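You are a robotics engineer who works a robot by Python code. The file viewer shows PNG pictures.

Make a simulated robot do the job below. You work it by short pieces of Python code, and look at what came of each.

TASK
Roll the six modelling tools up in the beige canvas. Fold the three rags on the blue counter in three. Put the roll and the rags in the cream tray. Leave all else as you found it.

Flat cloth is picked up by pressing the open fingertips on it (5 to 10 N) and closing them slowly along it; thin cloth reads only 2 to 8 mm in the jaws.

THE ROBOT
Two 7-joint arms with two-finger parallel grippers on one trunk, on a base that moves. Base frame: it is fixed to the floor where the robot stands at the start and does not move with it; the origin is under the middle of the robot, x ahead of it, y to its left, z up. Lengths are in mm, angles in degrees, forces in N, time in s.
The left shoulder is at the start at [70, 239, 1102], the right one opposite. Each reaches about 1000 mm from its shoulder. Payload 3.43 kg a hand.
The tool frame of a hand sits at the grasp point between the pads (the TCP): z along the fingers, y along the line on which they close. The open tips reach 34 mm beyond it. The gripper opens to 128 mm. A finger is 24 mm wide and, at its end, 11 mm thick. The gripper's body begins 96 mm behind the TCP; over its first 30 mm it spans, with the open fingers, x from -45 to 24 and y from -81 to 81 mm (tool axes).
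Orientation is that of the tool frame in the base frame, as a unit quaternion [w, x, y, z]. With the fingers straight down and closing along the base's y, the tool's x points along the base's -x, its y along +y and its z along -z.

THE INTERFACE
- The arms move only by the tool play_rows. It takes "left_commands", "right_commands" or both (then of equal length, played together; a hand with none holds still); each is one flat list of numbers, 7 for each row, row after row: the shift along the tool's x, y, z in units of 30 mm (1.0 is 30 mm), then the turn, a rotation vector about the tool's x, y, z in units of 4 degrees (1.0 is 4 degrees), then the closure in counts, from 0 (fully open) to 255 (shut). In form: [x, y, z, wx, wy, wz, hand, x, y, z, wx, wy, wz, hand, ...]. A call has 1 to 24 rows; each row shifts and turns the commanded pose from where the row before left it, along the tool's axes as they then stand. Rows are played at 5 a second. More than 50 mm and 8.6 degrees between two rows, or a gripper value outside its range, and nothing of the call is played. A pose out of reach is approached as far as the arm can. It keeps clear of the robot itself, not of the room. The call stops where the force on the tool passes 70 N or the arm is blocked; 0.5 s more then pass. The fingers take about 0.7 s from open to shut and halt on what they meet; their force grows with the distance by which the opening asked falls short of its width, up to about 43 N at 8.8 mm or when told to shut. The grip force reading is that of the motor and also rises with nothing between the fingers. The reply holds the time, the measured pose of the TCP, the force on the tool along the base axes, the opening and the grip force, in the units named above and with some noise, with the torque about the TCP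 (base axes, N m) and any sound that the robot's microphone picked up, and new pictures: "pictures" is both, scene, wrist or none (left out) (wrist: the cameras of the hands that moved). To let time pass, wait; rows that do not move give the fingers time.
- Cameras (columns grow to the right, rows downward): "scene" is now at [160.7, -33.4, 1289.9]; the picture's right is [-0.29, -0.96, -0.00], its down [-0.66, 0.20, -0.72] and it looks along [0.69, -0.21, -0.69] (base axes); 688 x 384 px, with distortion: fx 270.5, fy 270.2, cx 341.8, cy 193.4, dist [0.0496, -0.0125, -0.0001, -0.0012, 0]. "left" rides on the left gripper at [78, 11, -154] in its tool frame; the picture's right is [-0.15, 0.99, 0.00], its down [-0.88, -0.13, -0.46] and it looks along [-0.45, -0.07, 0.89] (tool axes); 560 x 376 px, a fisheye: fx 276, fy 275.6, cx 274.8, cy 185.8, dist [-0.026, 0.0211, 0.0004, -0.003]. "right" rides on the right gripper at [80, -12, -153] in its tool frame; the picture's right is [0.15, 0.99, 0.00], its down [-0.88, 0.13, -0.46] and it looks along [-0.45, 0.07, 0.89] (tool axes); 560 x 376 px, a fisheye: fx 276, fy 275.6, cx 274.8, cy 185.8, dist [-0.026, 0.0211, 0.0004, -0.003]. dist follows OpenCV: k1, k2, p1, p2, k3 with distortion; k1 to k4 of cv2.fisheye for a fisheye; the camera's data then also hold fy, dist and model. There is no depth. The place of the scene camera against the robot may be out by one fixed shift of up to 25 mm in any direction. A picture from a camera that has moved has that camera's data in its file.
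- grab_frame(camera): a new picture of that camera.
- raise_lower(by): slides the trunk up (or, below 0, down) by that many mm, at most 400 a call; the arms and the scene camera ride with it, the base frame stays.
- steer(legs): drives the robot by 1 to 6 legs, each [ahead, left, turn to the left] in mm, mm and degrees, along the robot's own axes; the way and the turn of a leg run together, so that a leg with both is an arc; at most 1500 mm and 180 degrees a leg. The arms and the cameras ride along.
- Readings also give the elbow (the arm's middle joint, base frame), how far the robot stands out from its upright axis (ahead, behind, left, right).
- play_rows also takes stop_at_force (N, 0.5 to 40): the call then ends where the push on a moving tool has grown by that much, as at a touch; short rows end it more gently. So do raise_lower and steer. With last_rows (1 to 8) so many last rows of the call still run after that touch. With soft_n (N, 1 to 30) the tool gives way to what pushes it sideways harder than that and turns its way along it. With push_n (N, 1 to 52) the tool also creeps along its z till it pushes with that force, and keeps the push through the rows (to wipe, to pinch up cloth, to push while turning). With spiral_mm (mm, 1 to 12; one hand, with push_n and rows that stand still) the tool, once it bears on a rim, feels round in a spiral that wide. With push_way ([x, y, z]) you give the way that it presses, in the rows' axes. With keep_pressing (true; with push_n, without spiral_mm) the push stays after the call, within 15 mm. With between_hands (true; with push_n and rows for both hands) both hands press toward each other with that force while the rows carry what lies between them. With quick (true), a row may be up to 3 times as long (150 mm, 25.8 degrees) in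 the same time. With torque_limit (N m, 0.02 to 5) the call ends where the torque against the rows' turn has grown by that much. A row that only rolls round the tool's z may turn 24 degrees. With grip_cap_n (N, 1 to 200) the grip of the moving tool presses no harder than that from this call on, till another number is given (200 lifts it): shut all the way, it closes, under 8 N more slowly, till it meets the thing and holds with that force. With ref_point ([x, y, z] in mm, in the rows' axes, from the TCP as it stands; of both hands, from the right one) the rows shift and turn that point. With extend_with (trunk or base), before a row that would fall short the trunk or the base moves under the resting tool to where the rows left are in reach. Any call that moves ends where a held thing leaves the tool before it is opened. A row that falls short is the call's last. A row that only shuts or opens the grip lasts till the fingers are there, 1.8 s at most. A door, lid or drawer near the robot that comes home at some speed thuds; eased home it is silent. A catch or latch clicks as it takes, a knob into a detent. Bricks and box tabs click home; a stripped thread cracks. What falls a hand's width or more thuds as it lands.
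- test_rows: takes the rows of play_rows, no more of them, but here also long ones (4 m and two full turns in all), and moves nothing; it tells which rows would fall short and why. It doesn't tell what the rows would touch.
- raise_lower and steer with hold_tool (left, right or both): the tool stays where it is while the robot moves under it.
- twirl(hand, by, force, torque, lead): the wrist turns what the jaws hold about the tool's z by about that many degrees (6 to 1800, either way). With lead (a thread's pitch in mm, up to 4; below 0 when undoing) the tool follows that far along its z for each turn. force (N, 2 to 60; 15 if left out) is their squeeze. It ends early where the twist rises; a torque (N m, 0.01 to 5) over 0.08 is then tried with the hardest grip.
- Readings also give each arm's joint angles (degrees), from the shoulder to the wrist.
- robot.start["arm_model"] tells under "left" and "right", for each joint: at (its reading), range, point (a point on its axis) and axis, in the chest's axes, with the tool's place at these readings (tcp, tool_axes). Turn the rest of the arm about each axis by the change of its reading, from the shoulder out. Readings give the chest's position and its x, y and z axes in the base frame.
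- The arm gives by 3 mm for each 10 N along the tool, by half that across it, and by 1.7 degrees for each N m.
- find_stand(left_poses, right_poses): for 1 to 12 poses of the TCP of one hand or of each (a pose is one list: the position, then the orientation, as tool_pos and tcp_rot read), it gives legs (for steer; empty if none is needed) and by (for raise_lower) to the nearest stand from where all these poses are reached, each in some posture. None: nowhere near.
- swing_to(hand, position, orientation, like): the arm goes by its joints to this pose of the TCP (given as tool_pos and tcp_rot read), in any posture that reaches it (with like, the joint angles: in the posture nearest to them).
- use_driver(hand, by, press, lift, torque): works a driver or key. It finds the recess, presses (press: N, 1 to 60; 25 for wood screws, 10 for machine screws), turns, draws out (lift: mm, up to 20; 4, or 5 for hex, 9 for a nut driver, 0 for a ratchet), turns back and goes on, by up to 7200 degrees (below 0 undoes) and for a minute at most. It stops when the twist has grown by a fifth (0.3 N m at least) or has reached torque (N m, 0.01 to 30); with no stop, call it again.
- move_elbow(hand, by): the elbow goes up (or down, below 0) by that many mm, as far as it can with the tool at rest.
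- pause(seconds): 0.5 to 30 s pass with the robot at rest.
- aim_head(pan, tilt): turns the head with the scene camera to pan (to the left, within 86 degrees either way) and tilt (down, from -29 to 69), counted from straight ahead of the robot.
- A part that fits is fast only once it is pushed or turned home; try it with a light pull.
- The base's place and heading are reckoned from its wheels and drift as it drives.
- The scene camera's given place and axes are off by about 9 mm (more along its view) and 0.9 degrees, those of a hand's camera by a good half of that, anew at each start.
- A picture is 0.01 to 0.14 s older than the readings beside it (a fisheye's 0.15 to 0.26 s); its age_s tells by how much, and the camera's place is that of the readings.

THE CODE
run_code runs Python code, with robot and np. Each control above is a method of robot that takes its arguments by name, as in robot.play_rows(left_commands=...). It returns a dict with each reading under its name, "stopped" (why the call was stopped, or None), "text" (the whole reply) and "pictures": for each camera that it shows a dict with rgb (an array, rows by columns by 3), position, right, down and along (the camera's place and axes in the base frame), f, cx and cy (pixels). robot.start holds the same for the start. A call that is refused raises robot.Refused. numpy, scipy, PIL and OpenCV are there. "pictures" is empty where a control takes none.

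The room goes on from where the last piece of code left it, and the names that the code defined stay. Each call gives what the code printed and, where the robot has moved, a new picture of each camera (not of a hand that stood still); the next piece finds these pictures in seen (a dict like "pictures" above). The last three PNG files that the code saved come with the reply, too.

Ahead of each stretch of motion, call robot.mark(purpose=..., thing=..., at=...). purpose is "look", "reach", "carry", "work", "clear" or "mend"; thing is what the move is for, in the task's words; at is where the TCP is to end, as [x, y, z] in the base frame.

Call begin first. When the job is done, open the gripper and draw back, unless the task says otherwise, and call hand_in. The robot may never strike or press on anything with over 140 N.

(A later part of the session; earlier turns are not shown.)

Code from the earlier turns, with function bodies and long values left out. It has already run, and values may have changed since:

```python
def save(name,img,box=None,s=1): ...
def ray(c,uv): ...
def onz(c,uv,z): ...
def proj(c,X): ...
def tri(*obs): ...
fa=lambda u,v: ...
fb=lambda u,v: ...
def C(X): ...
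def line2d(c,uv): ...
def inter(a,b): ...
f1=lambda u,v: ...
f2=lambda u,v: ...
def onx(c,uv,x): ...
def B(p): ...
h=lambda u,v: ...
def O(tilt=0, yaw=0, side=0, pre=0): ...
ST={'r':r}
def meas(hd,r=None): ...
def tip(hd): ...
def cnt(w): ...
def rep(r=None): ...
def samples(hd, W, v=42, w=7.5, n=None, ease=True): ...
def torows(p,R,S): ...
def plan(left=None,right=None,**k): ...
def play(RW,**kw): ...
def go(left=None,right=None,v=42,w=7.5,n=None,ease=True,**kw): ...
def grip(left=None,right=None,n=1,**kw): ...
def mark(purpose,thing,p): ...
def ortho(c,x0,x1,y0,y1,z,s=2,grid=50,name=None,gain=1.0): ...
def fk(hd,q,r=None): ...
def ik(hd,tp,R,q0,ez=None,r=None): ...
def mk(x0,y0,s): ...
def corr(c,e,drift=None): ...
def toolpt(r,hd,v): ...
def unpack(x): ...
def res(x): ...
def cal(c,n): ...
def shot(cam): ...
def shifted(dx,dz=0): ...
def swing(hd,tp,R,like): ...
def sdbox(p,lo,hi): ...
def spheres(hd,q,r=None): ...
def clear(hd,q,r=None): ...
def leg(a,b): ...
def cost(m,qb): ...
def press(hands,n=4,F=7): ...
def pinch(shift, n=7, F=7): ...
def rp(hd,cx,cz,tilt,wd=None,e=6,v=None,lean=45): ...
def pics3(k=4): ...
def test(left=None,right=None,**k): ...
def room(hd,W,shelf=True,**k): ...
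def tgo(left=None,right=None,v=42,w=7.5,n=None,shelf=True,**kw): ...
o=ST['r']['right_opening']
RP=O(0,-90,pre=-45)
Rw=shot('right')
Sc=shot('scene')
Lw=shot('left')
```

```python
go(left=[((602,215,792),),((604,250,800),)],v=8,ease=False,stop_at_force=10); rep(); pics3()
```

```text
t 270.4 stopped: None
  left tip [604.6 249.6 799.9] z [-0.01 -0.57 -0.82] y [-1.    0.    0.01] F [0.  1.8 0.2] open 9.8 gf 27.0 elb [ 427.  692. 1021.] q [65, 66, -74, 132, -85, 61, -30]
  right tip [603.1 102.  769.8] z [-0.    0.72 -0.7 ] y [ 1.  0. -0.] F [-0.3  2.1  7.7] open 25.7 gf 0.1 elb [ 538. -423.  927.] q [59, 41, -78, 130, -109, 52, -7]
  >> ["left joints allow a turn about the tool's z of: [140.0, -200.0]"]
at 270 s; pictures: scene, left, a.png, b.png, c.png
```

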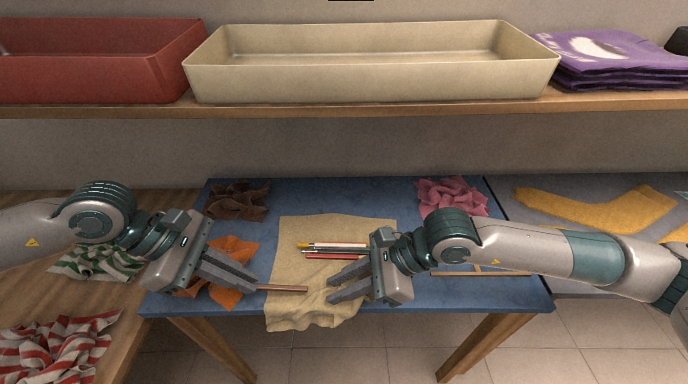

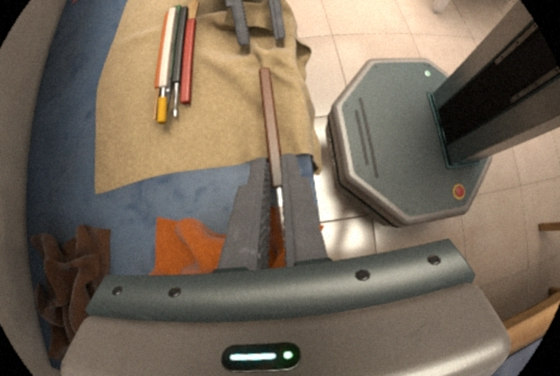

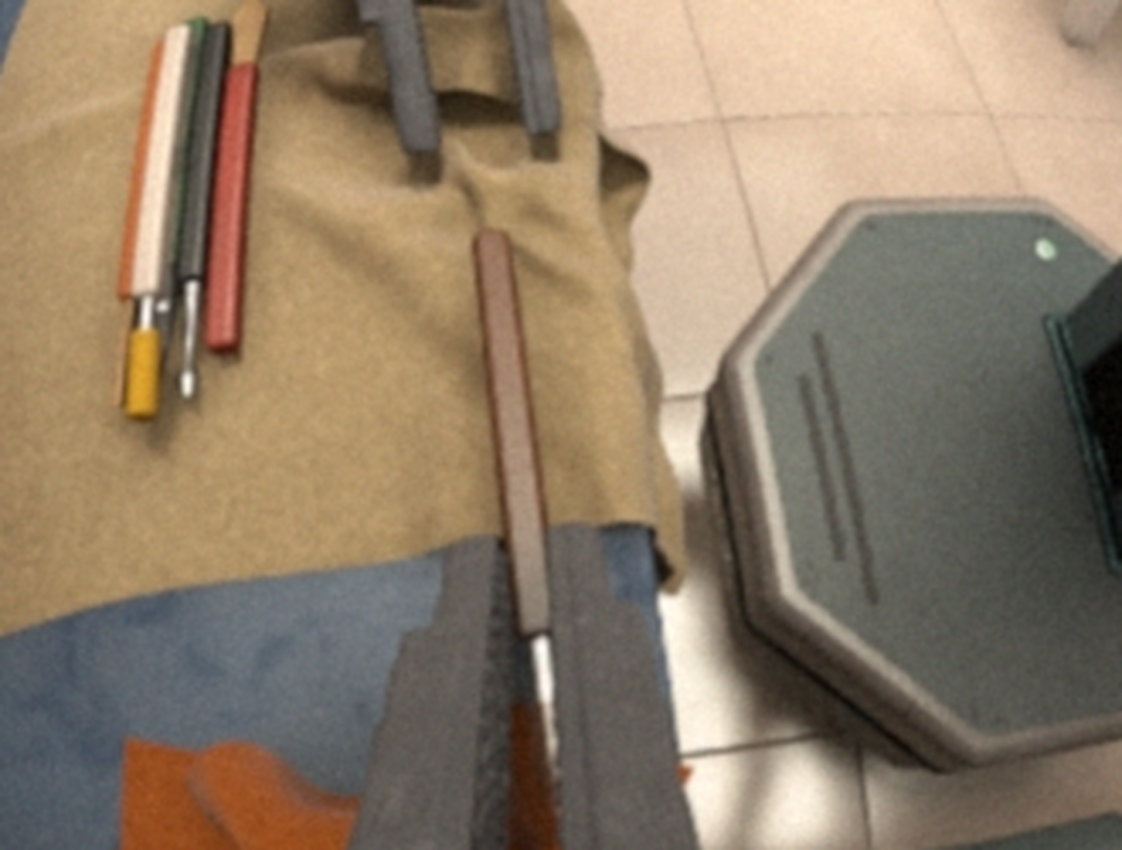

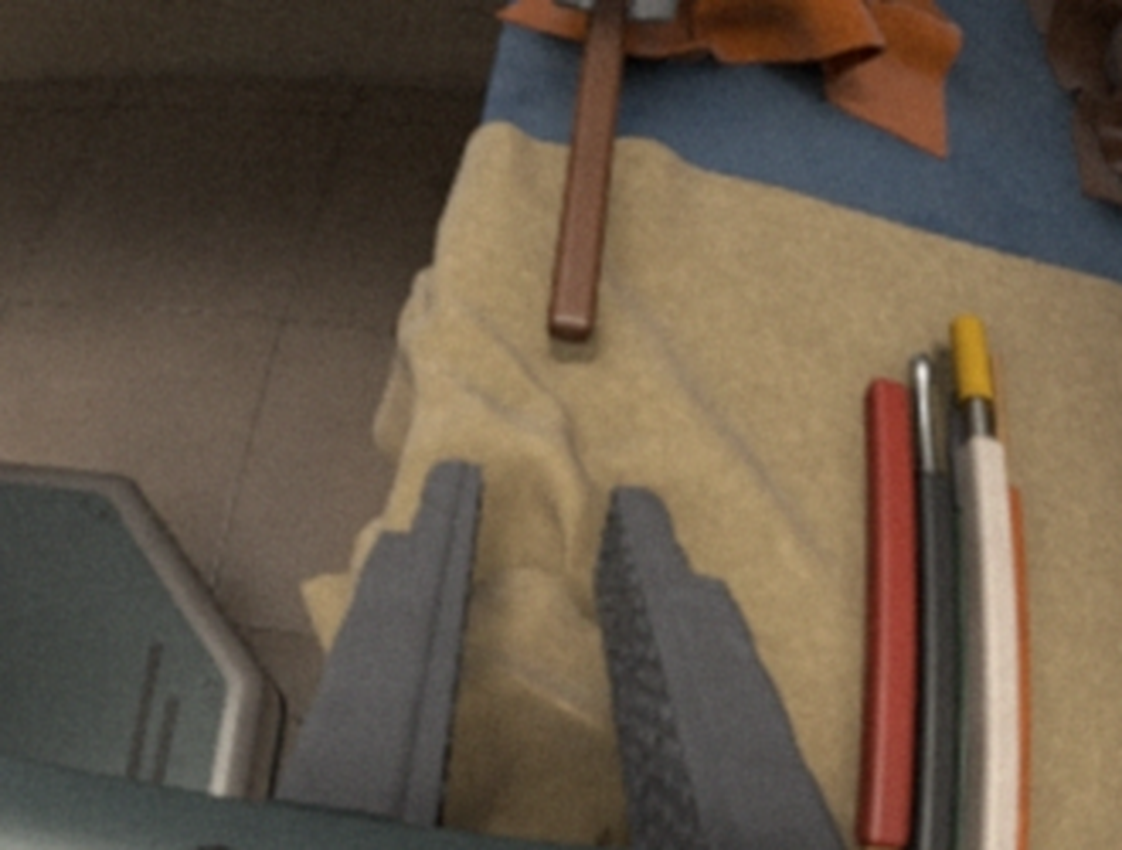

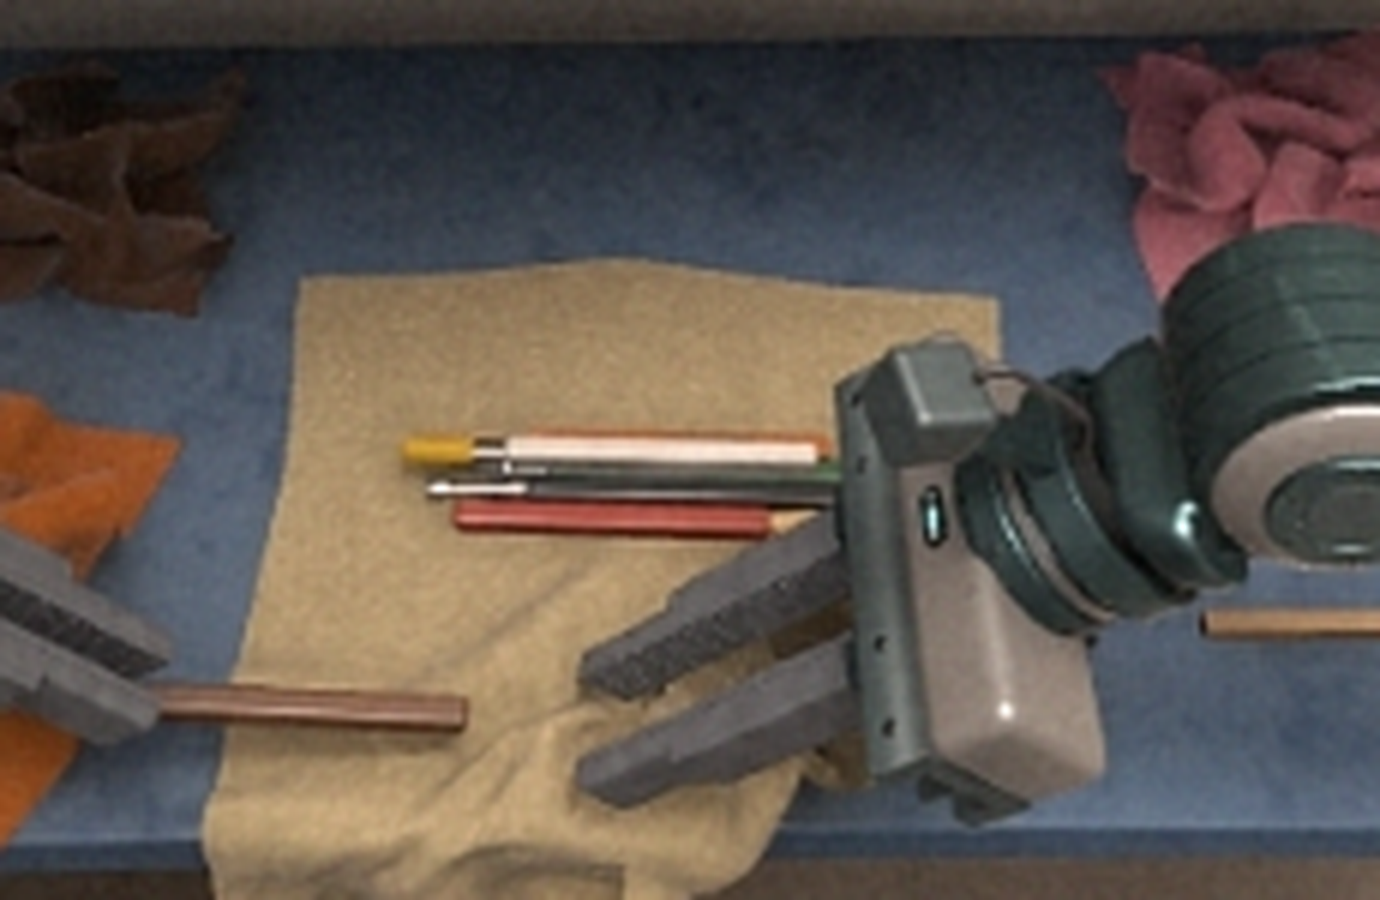

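```python
mark('carry','modelling tools',(698,122,790))
go(left=[((640,245,815),),((692,190,812),),((697,124,803),),((697,122,790),None,None,8)],v=32)
grip(left=17)
Sc=shot('scene'); ortho(Sc,540,880,-120,280,763,3,20,'a.png',1.2)
Lw=shot('left'); ortho(Lw,560,860,-100,260,763,3,20,'b.png',1.2)
```

```text
at 273 s; pictures: scene, left, a.png, b.png
```

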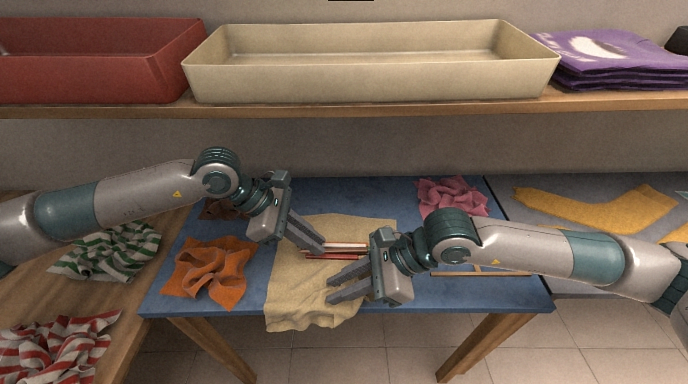

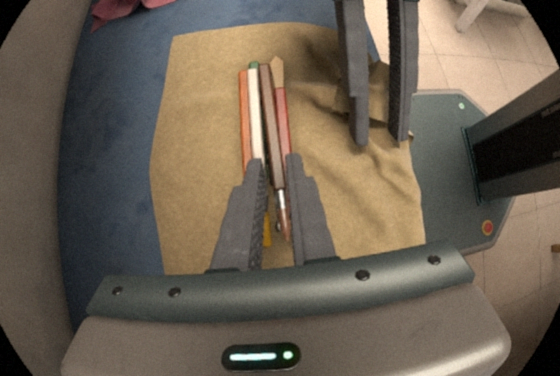

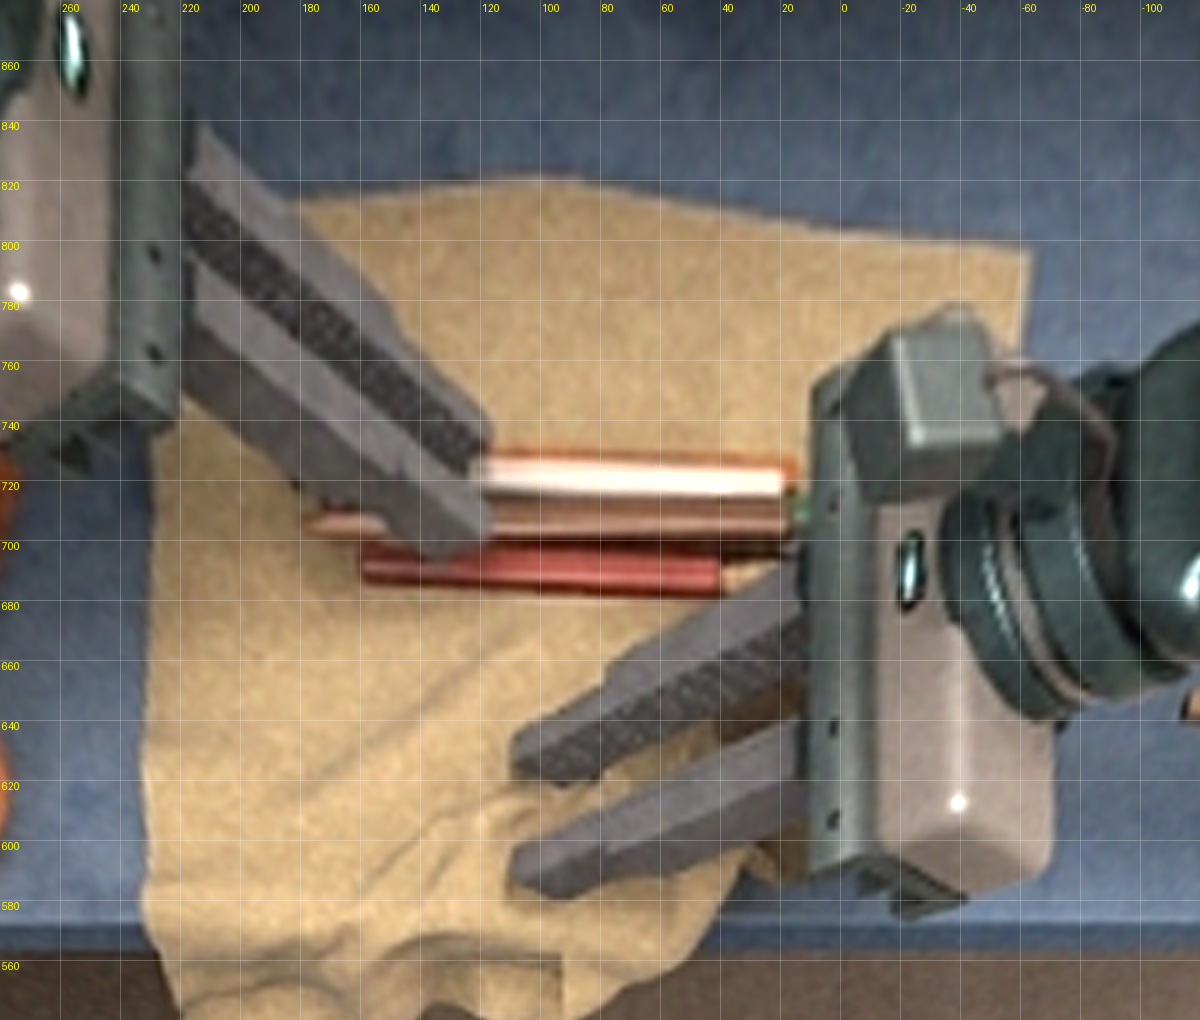

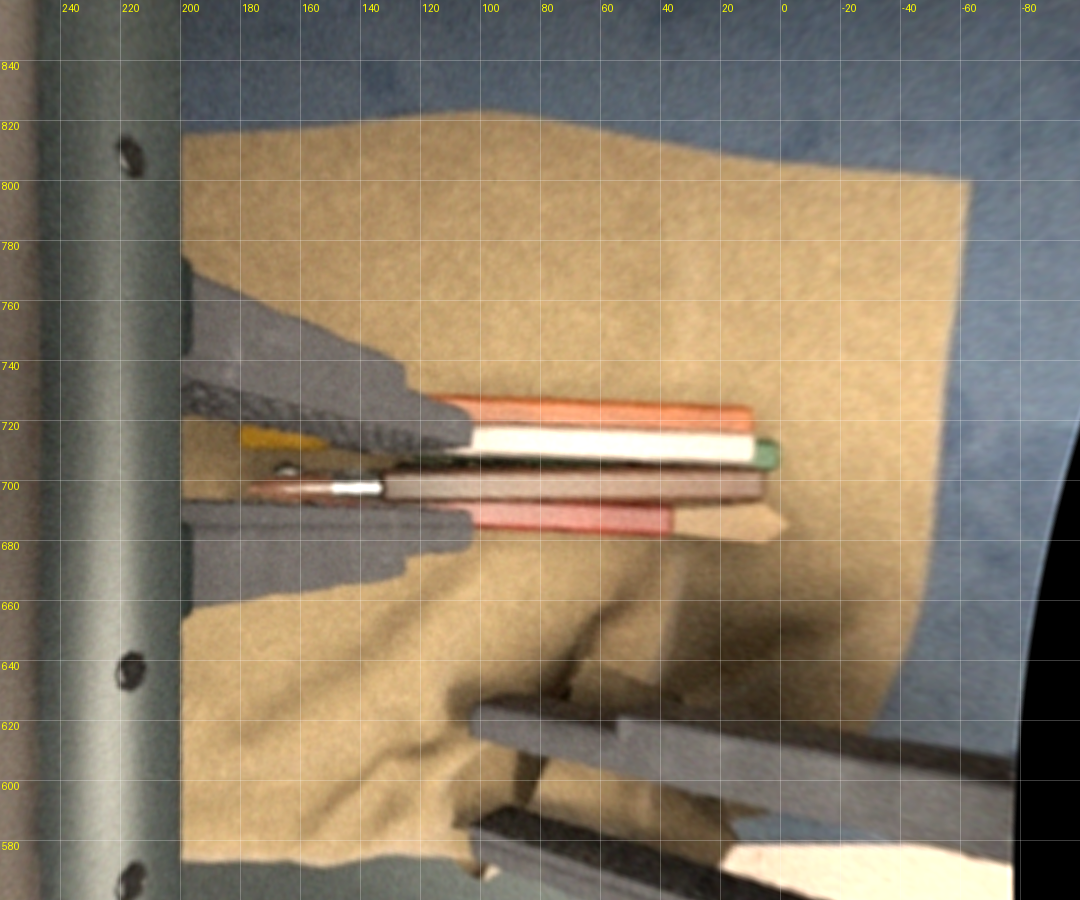

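```python
import inspect
rep()
pics3()
```

```text
t 273.4 stopped: None
  left tip [696.8 122.2 790.4] z [-0.01 -0.58 -0.82] y [-1.    0.    0.01] F [0.6 1.2 0.8] open 16.8 gf 0.1 elb [555. 585. 991.] q [70, 43, -77, 116, -91, 62, -22]
  right tip [603.2 101.9 769.8] z [-0.    0.72 -0.7 ] y [ 1. -0. -0.] F [0.  2.6 7.7] open 25.7 gf 0.1 elb [ 538. -423.  926.] q [59, 41, -77, 130, -109, 52, -7]
  >> ["left joints allow a turn about the tool's z of: [150.0, -190.0]"]
at 273 s; pictures: a.png, b.png, c.png
```

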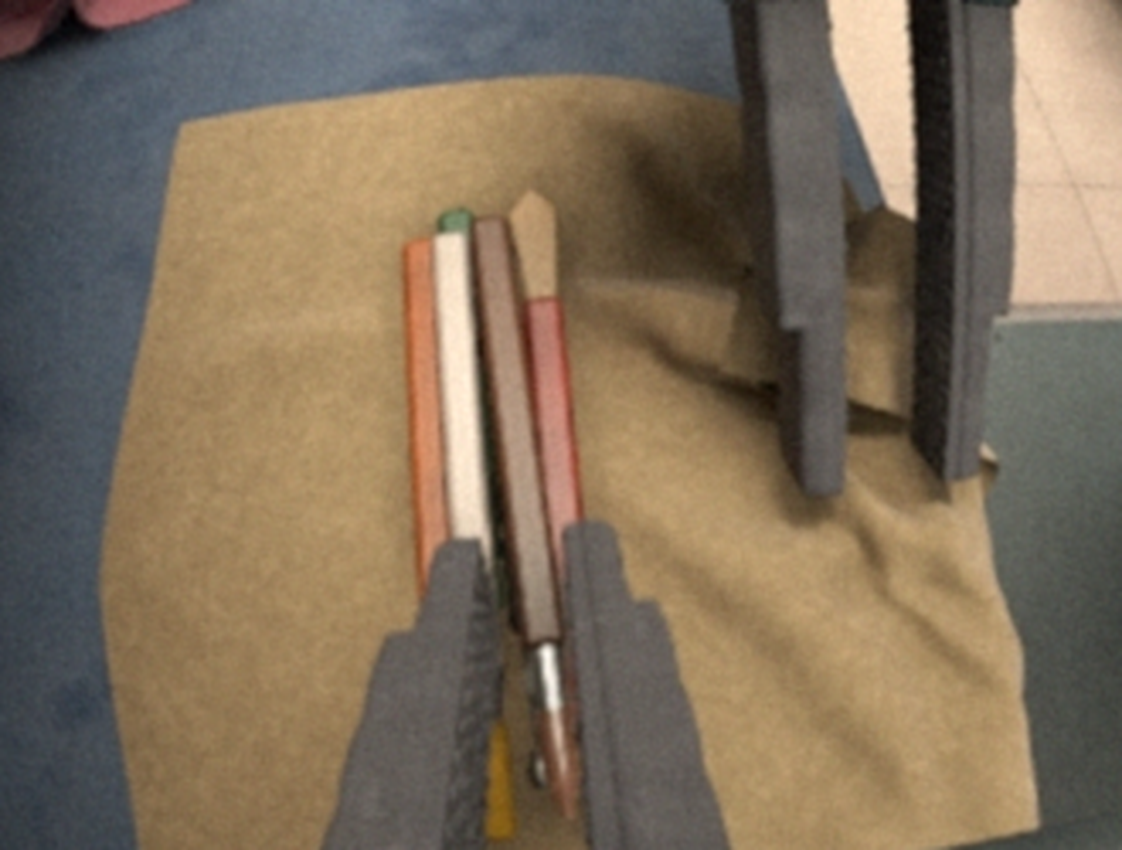

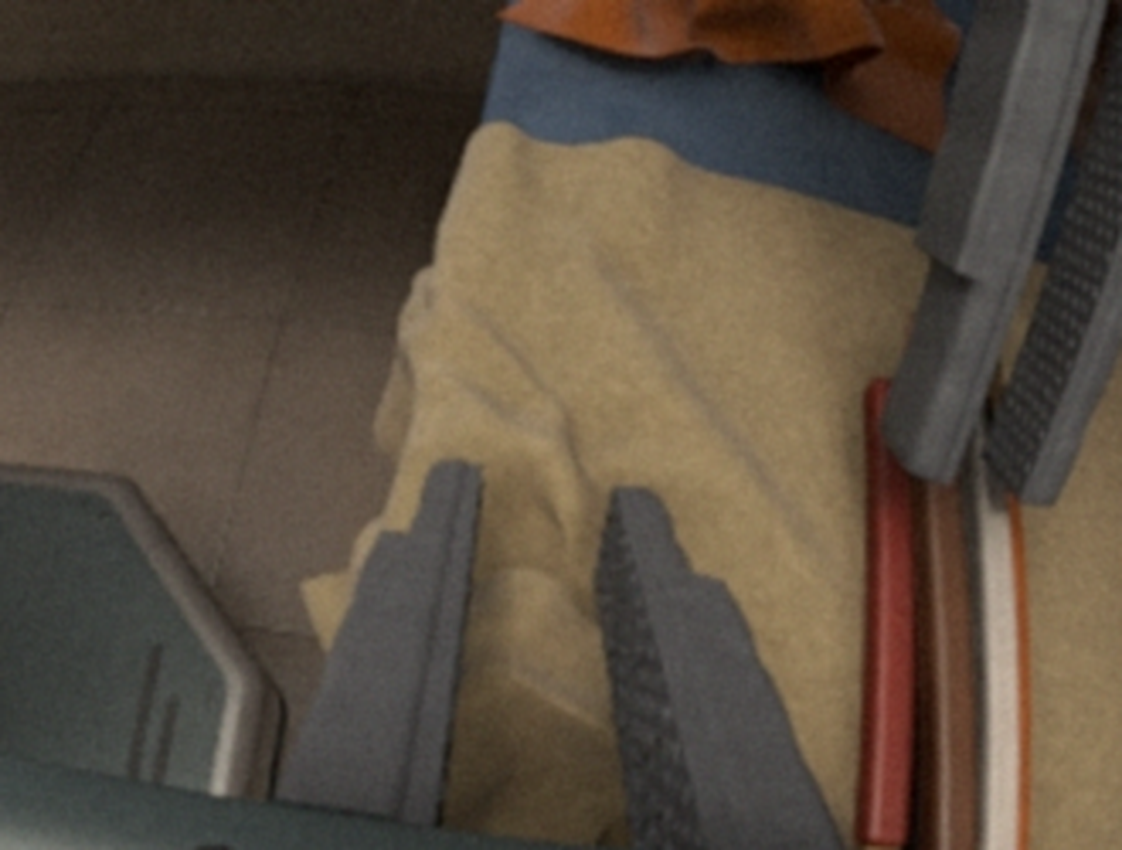

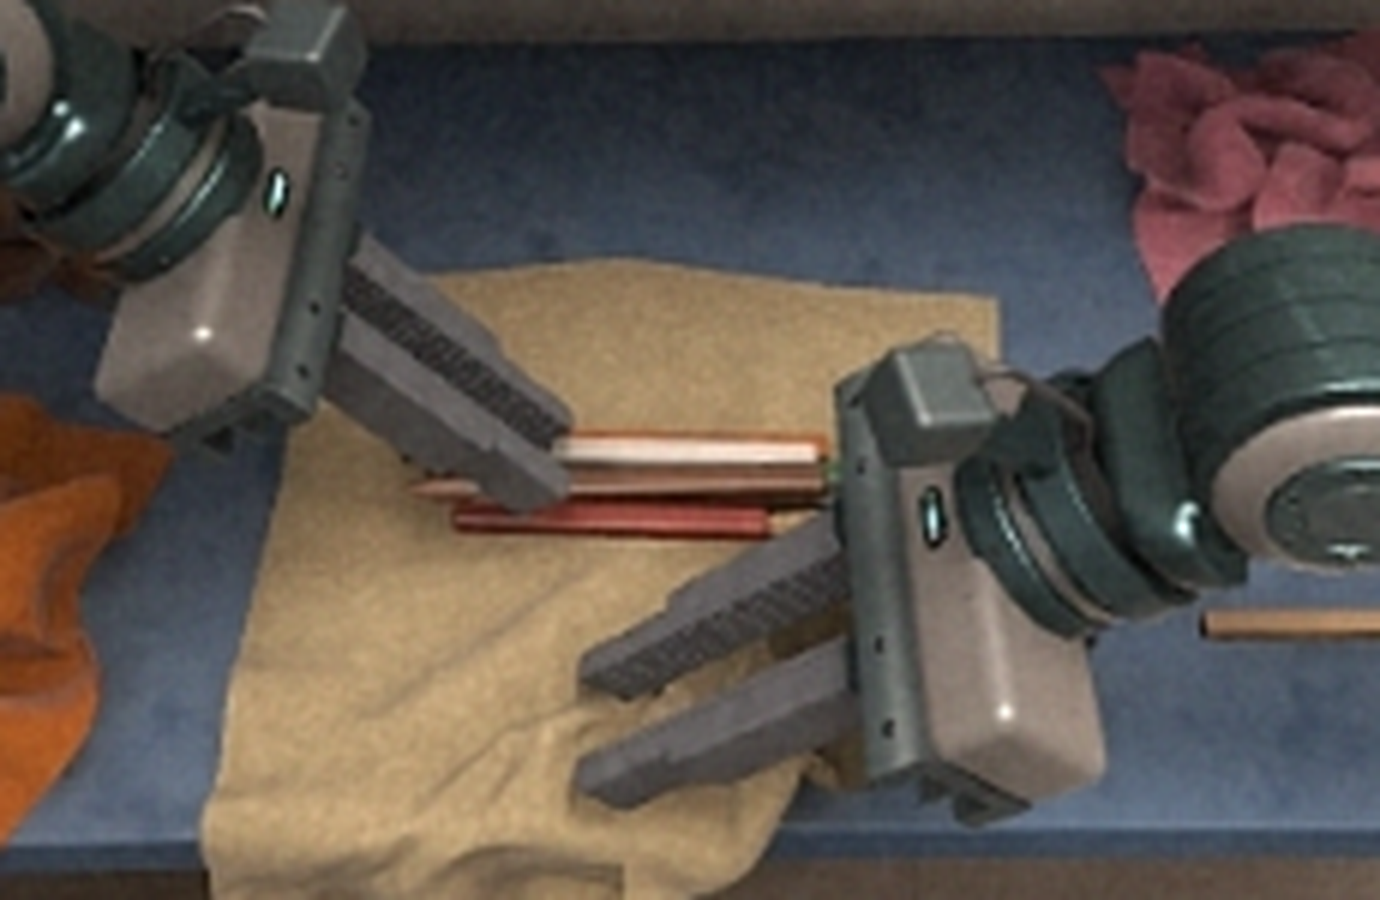

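```python
L=shot('left');Rr=shot('right');S=shot('scene')
ortho(L,540,840,-100,260,765,s=3.2,grid=20,name='a.png',gain=1.5)
ortho(S,500,860,-120,280,765,s=3,grid=50,name='b.png',gain=1.2)
save('c.png',Rr['rgb'],None,2.2)
```

```text
at 273 s; pictures: a.png, b.png, c.png
```

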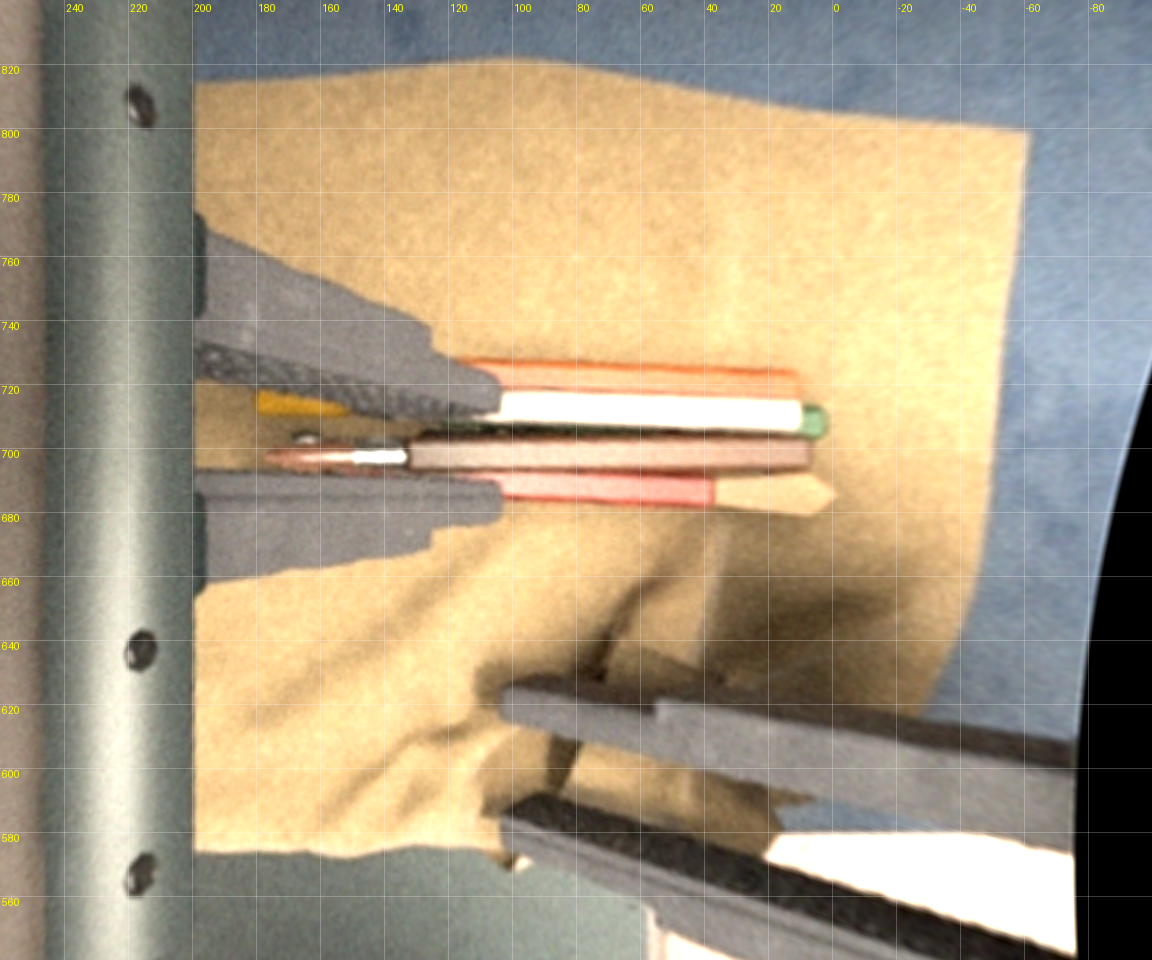

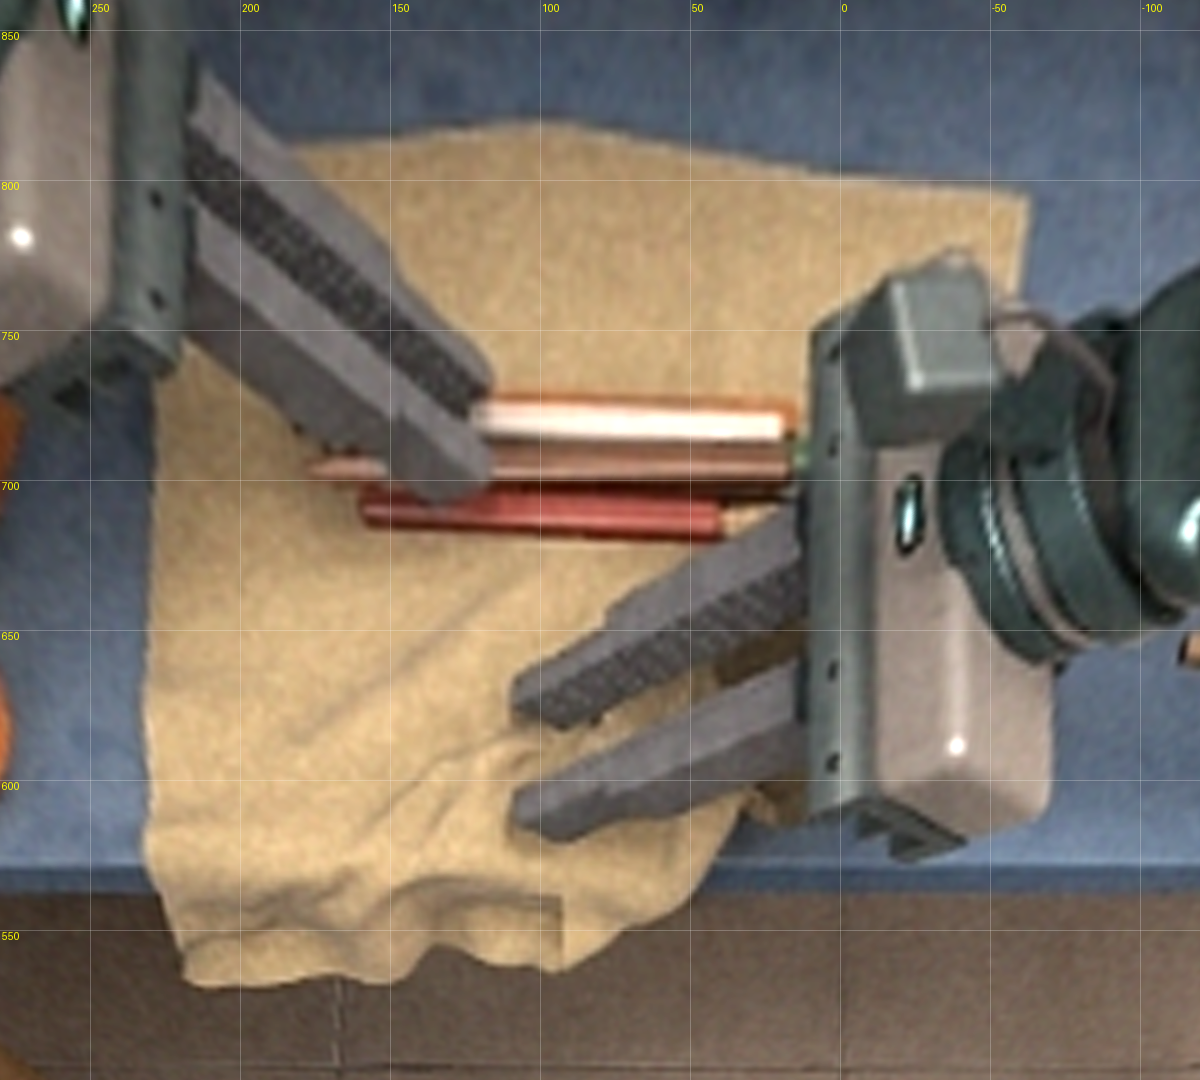

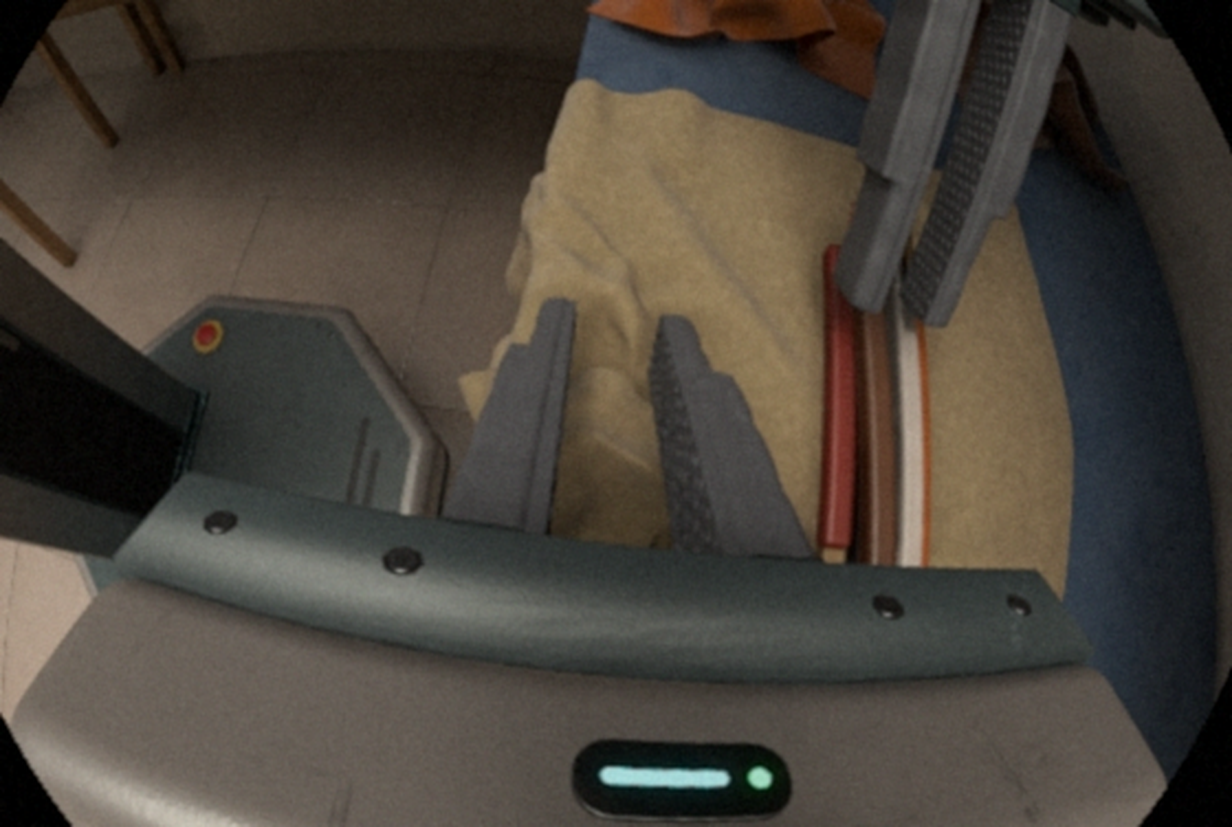

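```python
RL=O(28,180); RRt=O(28,-180)
WL=[((703,135,822),O(4,100,pre=-28),30),((790,200,812),O(27,172,pre=-2),36),((815,204,780),RL,36),((815,204,769),RL,36,10)]
WR=[((612,90,812),O(2,-95,pre=-42),30),((770,-22,822),O(26,-170,pre=-4),36),((803,-31,780),RRt,36),((803,-31,769),RRt,36,10)]
print(room('left',WL),room('right',WR))
mark('reach','beige canvas',(815,204,769))
tgo(WL,WR); rep()
L=shot('left');Rr=shot('right');S=shot('scene')
save('a.png',L['rgb'],None,2);save('b.png',Rr['rgb'],None,2)
ortho(S,500,860,-120,280,765,s=3,grid=50,name='c.png',gain=1.2)
```

```text
[  8. 133.  91.] [ 11. 145.  77.]
t 276.8 stopped: None
  left tip [814.5 203.7 769.7] z [ 0.47 -0.   -0.88] y [-0. -1. -0.] F [-1.4  1.1  0.6] open 34.7 gf 0.1 elb [589. 526. 969.] q [68, 34, -77, 116, -134, 92, 76]
  right tip [803.4 -31.2 767. ] z [ 0.47 -0.01 -0.88] y [ 0.01 -1.    0.01] F [-0.2  0.7  0.7] open 35.9 gf 0.0 elb [ 597. -354.  951.] q [66, 30, -75, 117, -136, 97, 77]
  >> ["left joints allow a turn about the tool's z of: [290.0, -130.0]", "right joints allow a turn about the tool's z of: [120.0, -290.0]"]
at 277 s; pictures: scene, right, left, a.png, b.png, c.png
```

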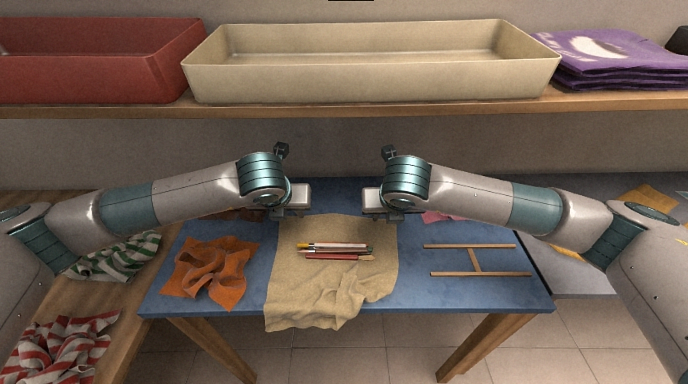

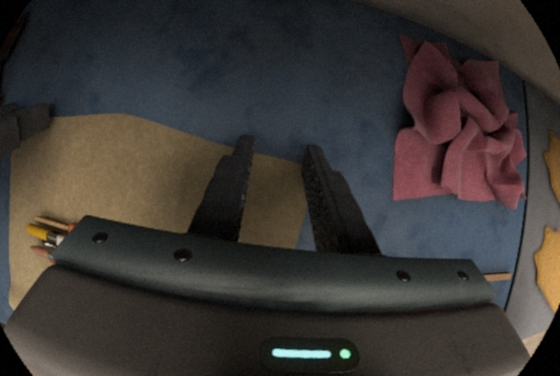

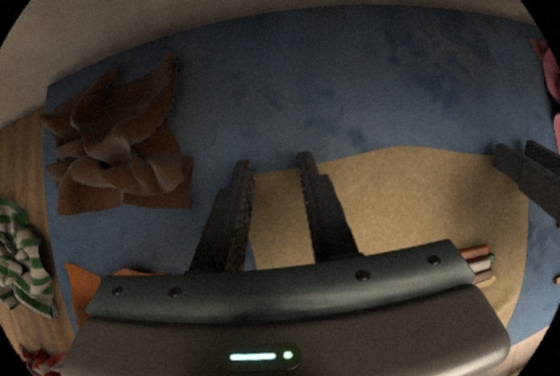

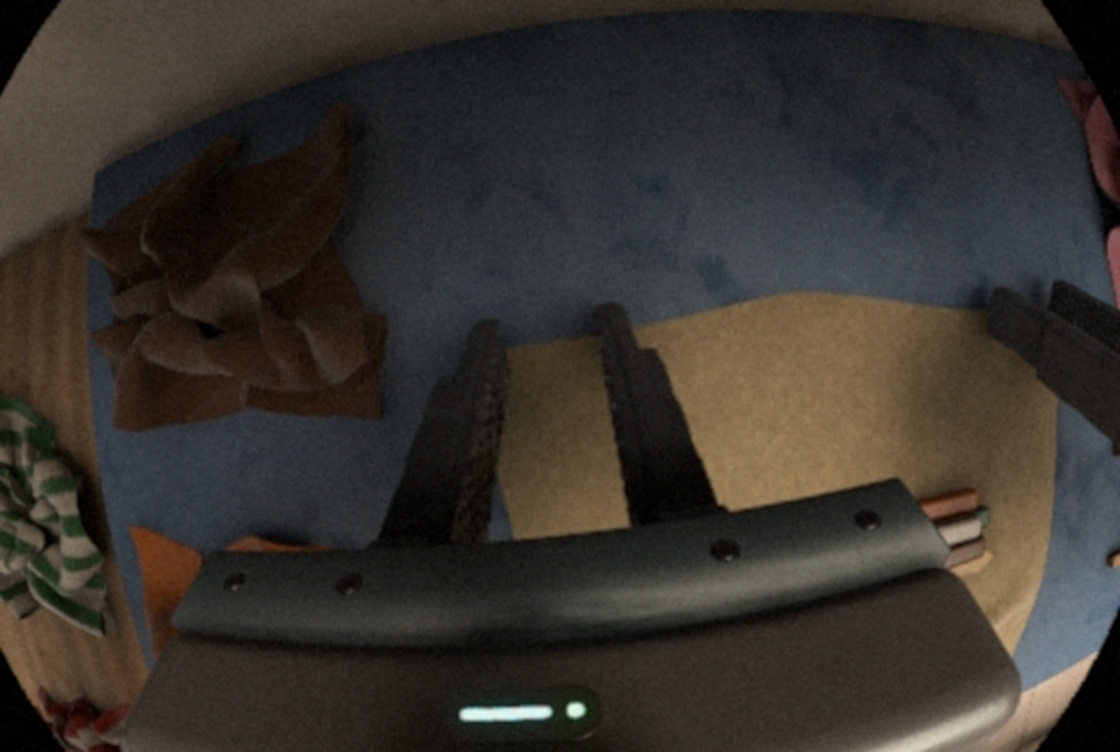

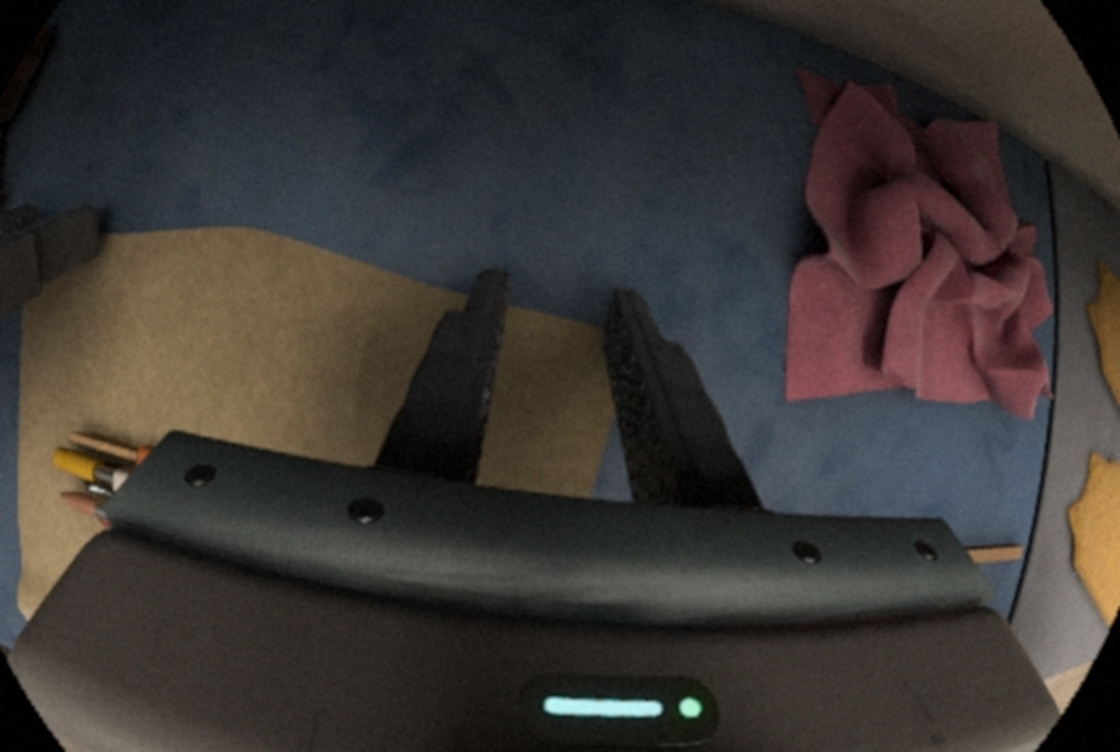

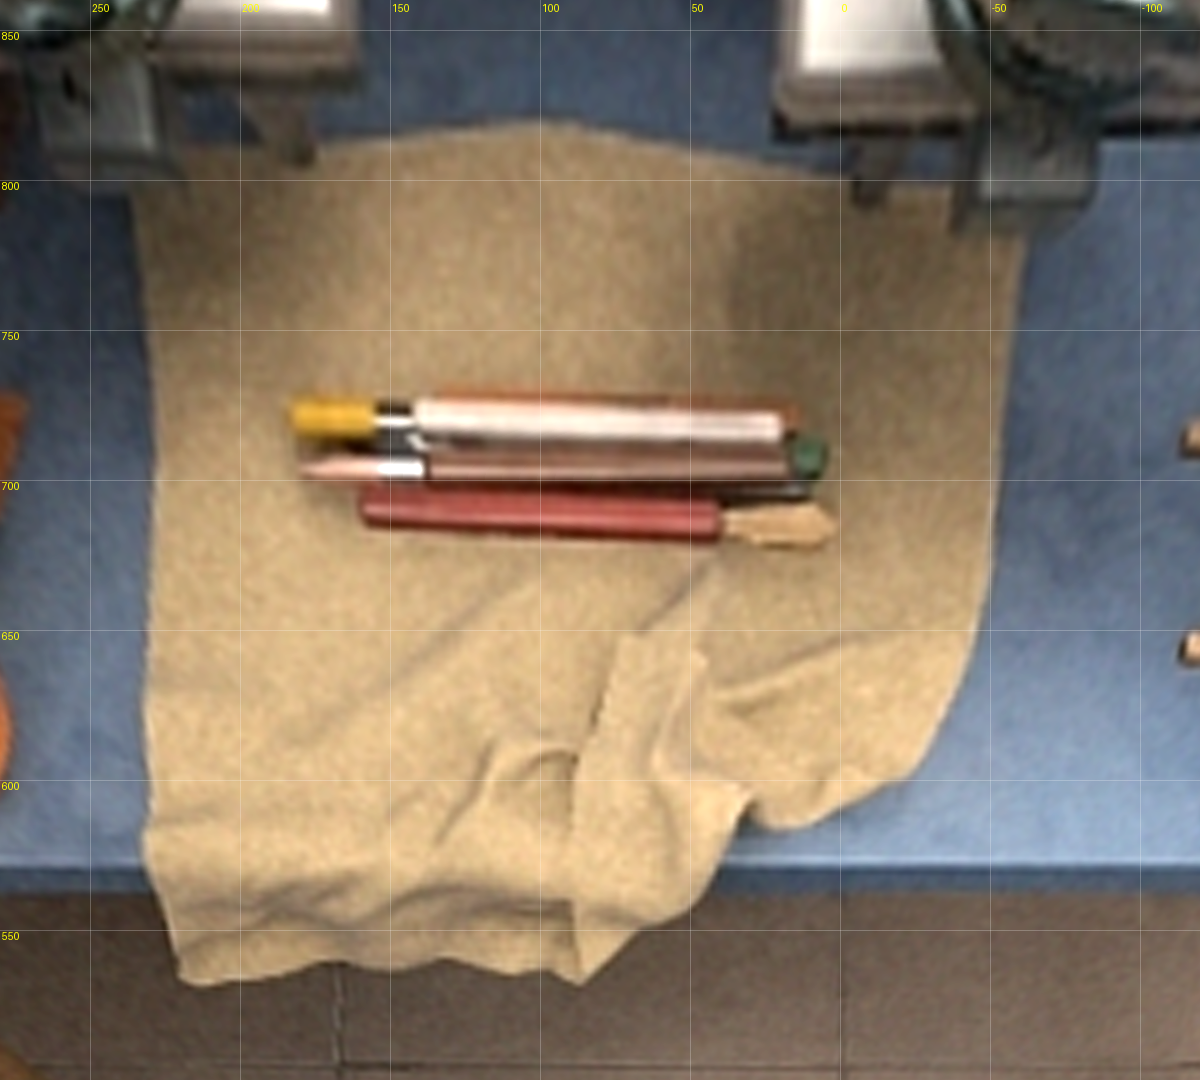

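```python
mark('work','beige canvas',(815,187,767))
press(['left','right'],n=4,F=7); rep()
pinch({'left':(0,-17,0),'right':(0,17,0)}); rep()
L=shot('left');Rr=shot('right');S=shot('scene')
save('a.png',np.clip(L['rgb']*1.6,0,255).astype(np.uint8),(130,60,450,290),3);save('b.png',np.clip(Rr['rgb']*1.6,0,255).astype(np.uint8),(130,60,450,290),3)
```

```text
t 277.9 stopped: None
  left tip [816.6 203.6 767. ] z [ 0.47 -0.   -0.88] y [-0. -1.  0.] F [-2.6  1.7  3.8] open 34.7 gf 0.1 elb [589. 526. 968.] q [68, 34, -77, 116, -134, 92, 76]
  right tip [804.6 -31.  766.7] z [ 0.47 -0.   -0.88] y [ 0.01 -1.    0.01] F [-1.6  0.1  5.9] open 35.9 gf 0.0 elb [ 596. -355.  951.] q [66, 30, -75, 117, -136, 96, 77]
  >> ["left joints allow a turn about the tool's z of: [290.0, -130.0]", "right joints allow a turn about the tool's z of: [120.0, -290.0]"]
t 279.8 stopped: None
  left tip [817.7 187.4 766.9] z [ 0.48  0.   -0.88] y [-0.   -1.   -0.01] F [-0.5  3.5  5.7] open 1.6 gf 43.1 elb [598. 510. 965.] q [68, 32, -77, 115, -134, 93, 77]
  right tip [805.3 -15.7 766.5] z [ 0.47 -0.01 -0.88] y [-0.   -1.    0.01] F [-0.1 -2.1  8.4] open 1.6 gf 42.3 elb [ 603. -338.  948.] q [66, 28, -75, 116, -136, 98, 78]
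  >> ["left joints allow a turn about the tool's z of: [290.0, -130.0]", "right joints allow a turn about the tool's z of: [120.0, -290.0]"]
at 280 s; pictures: scene, right, left, a.png, b.png
```

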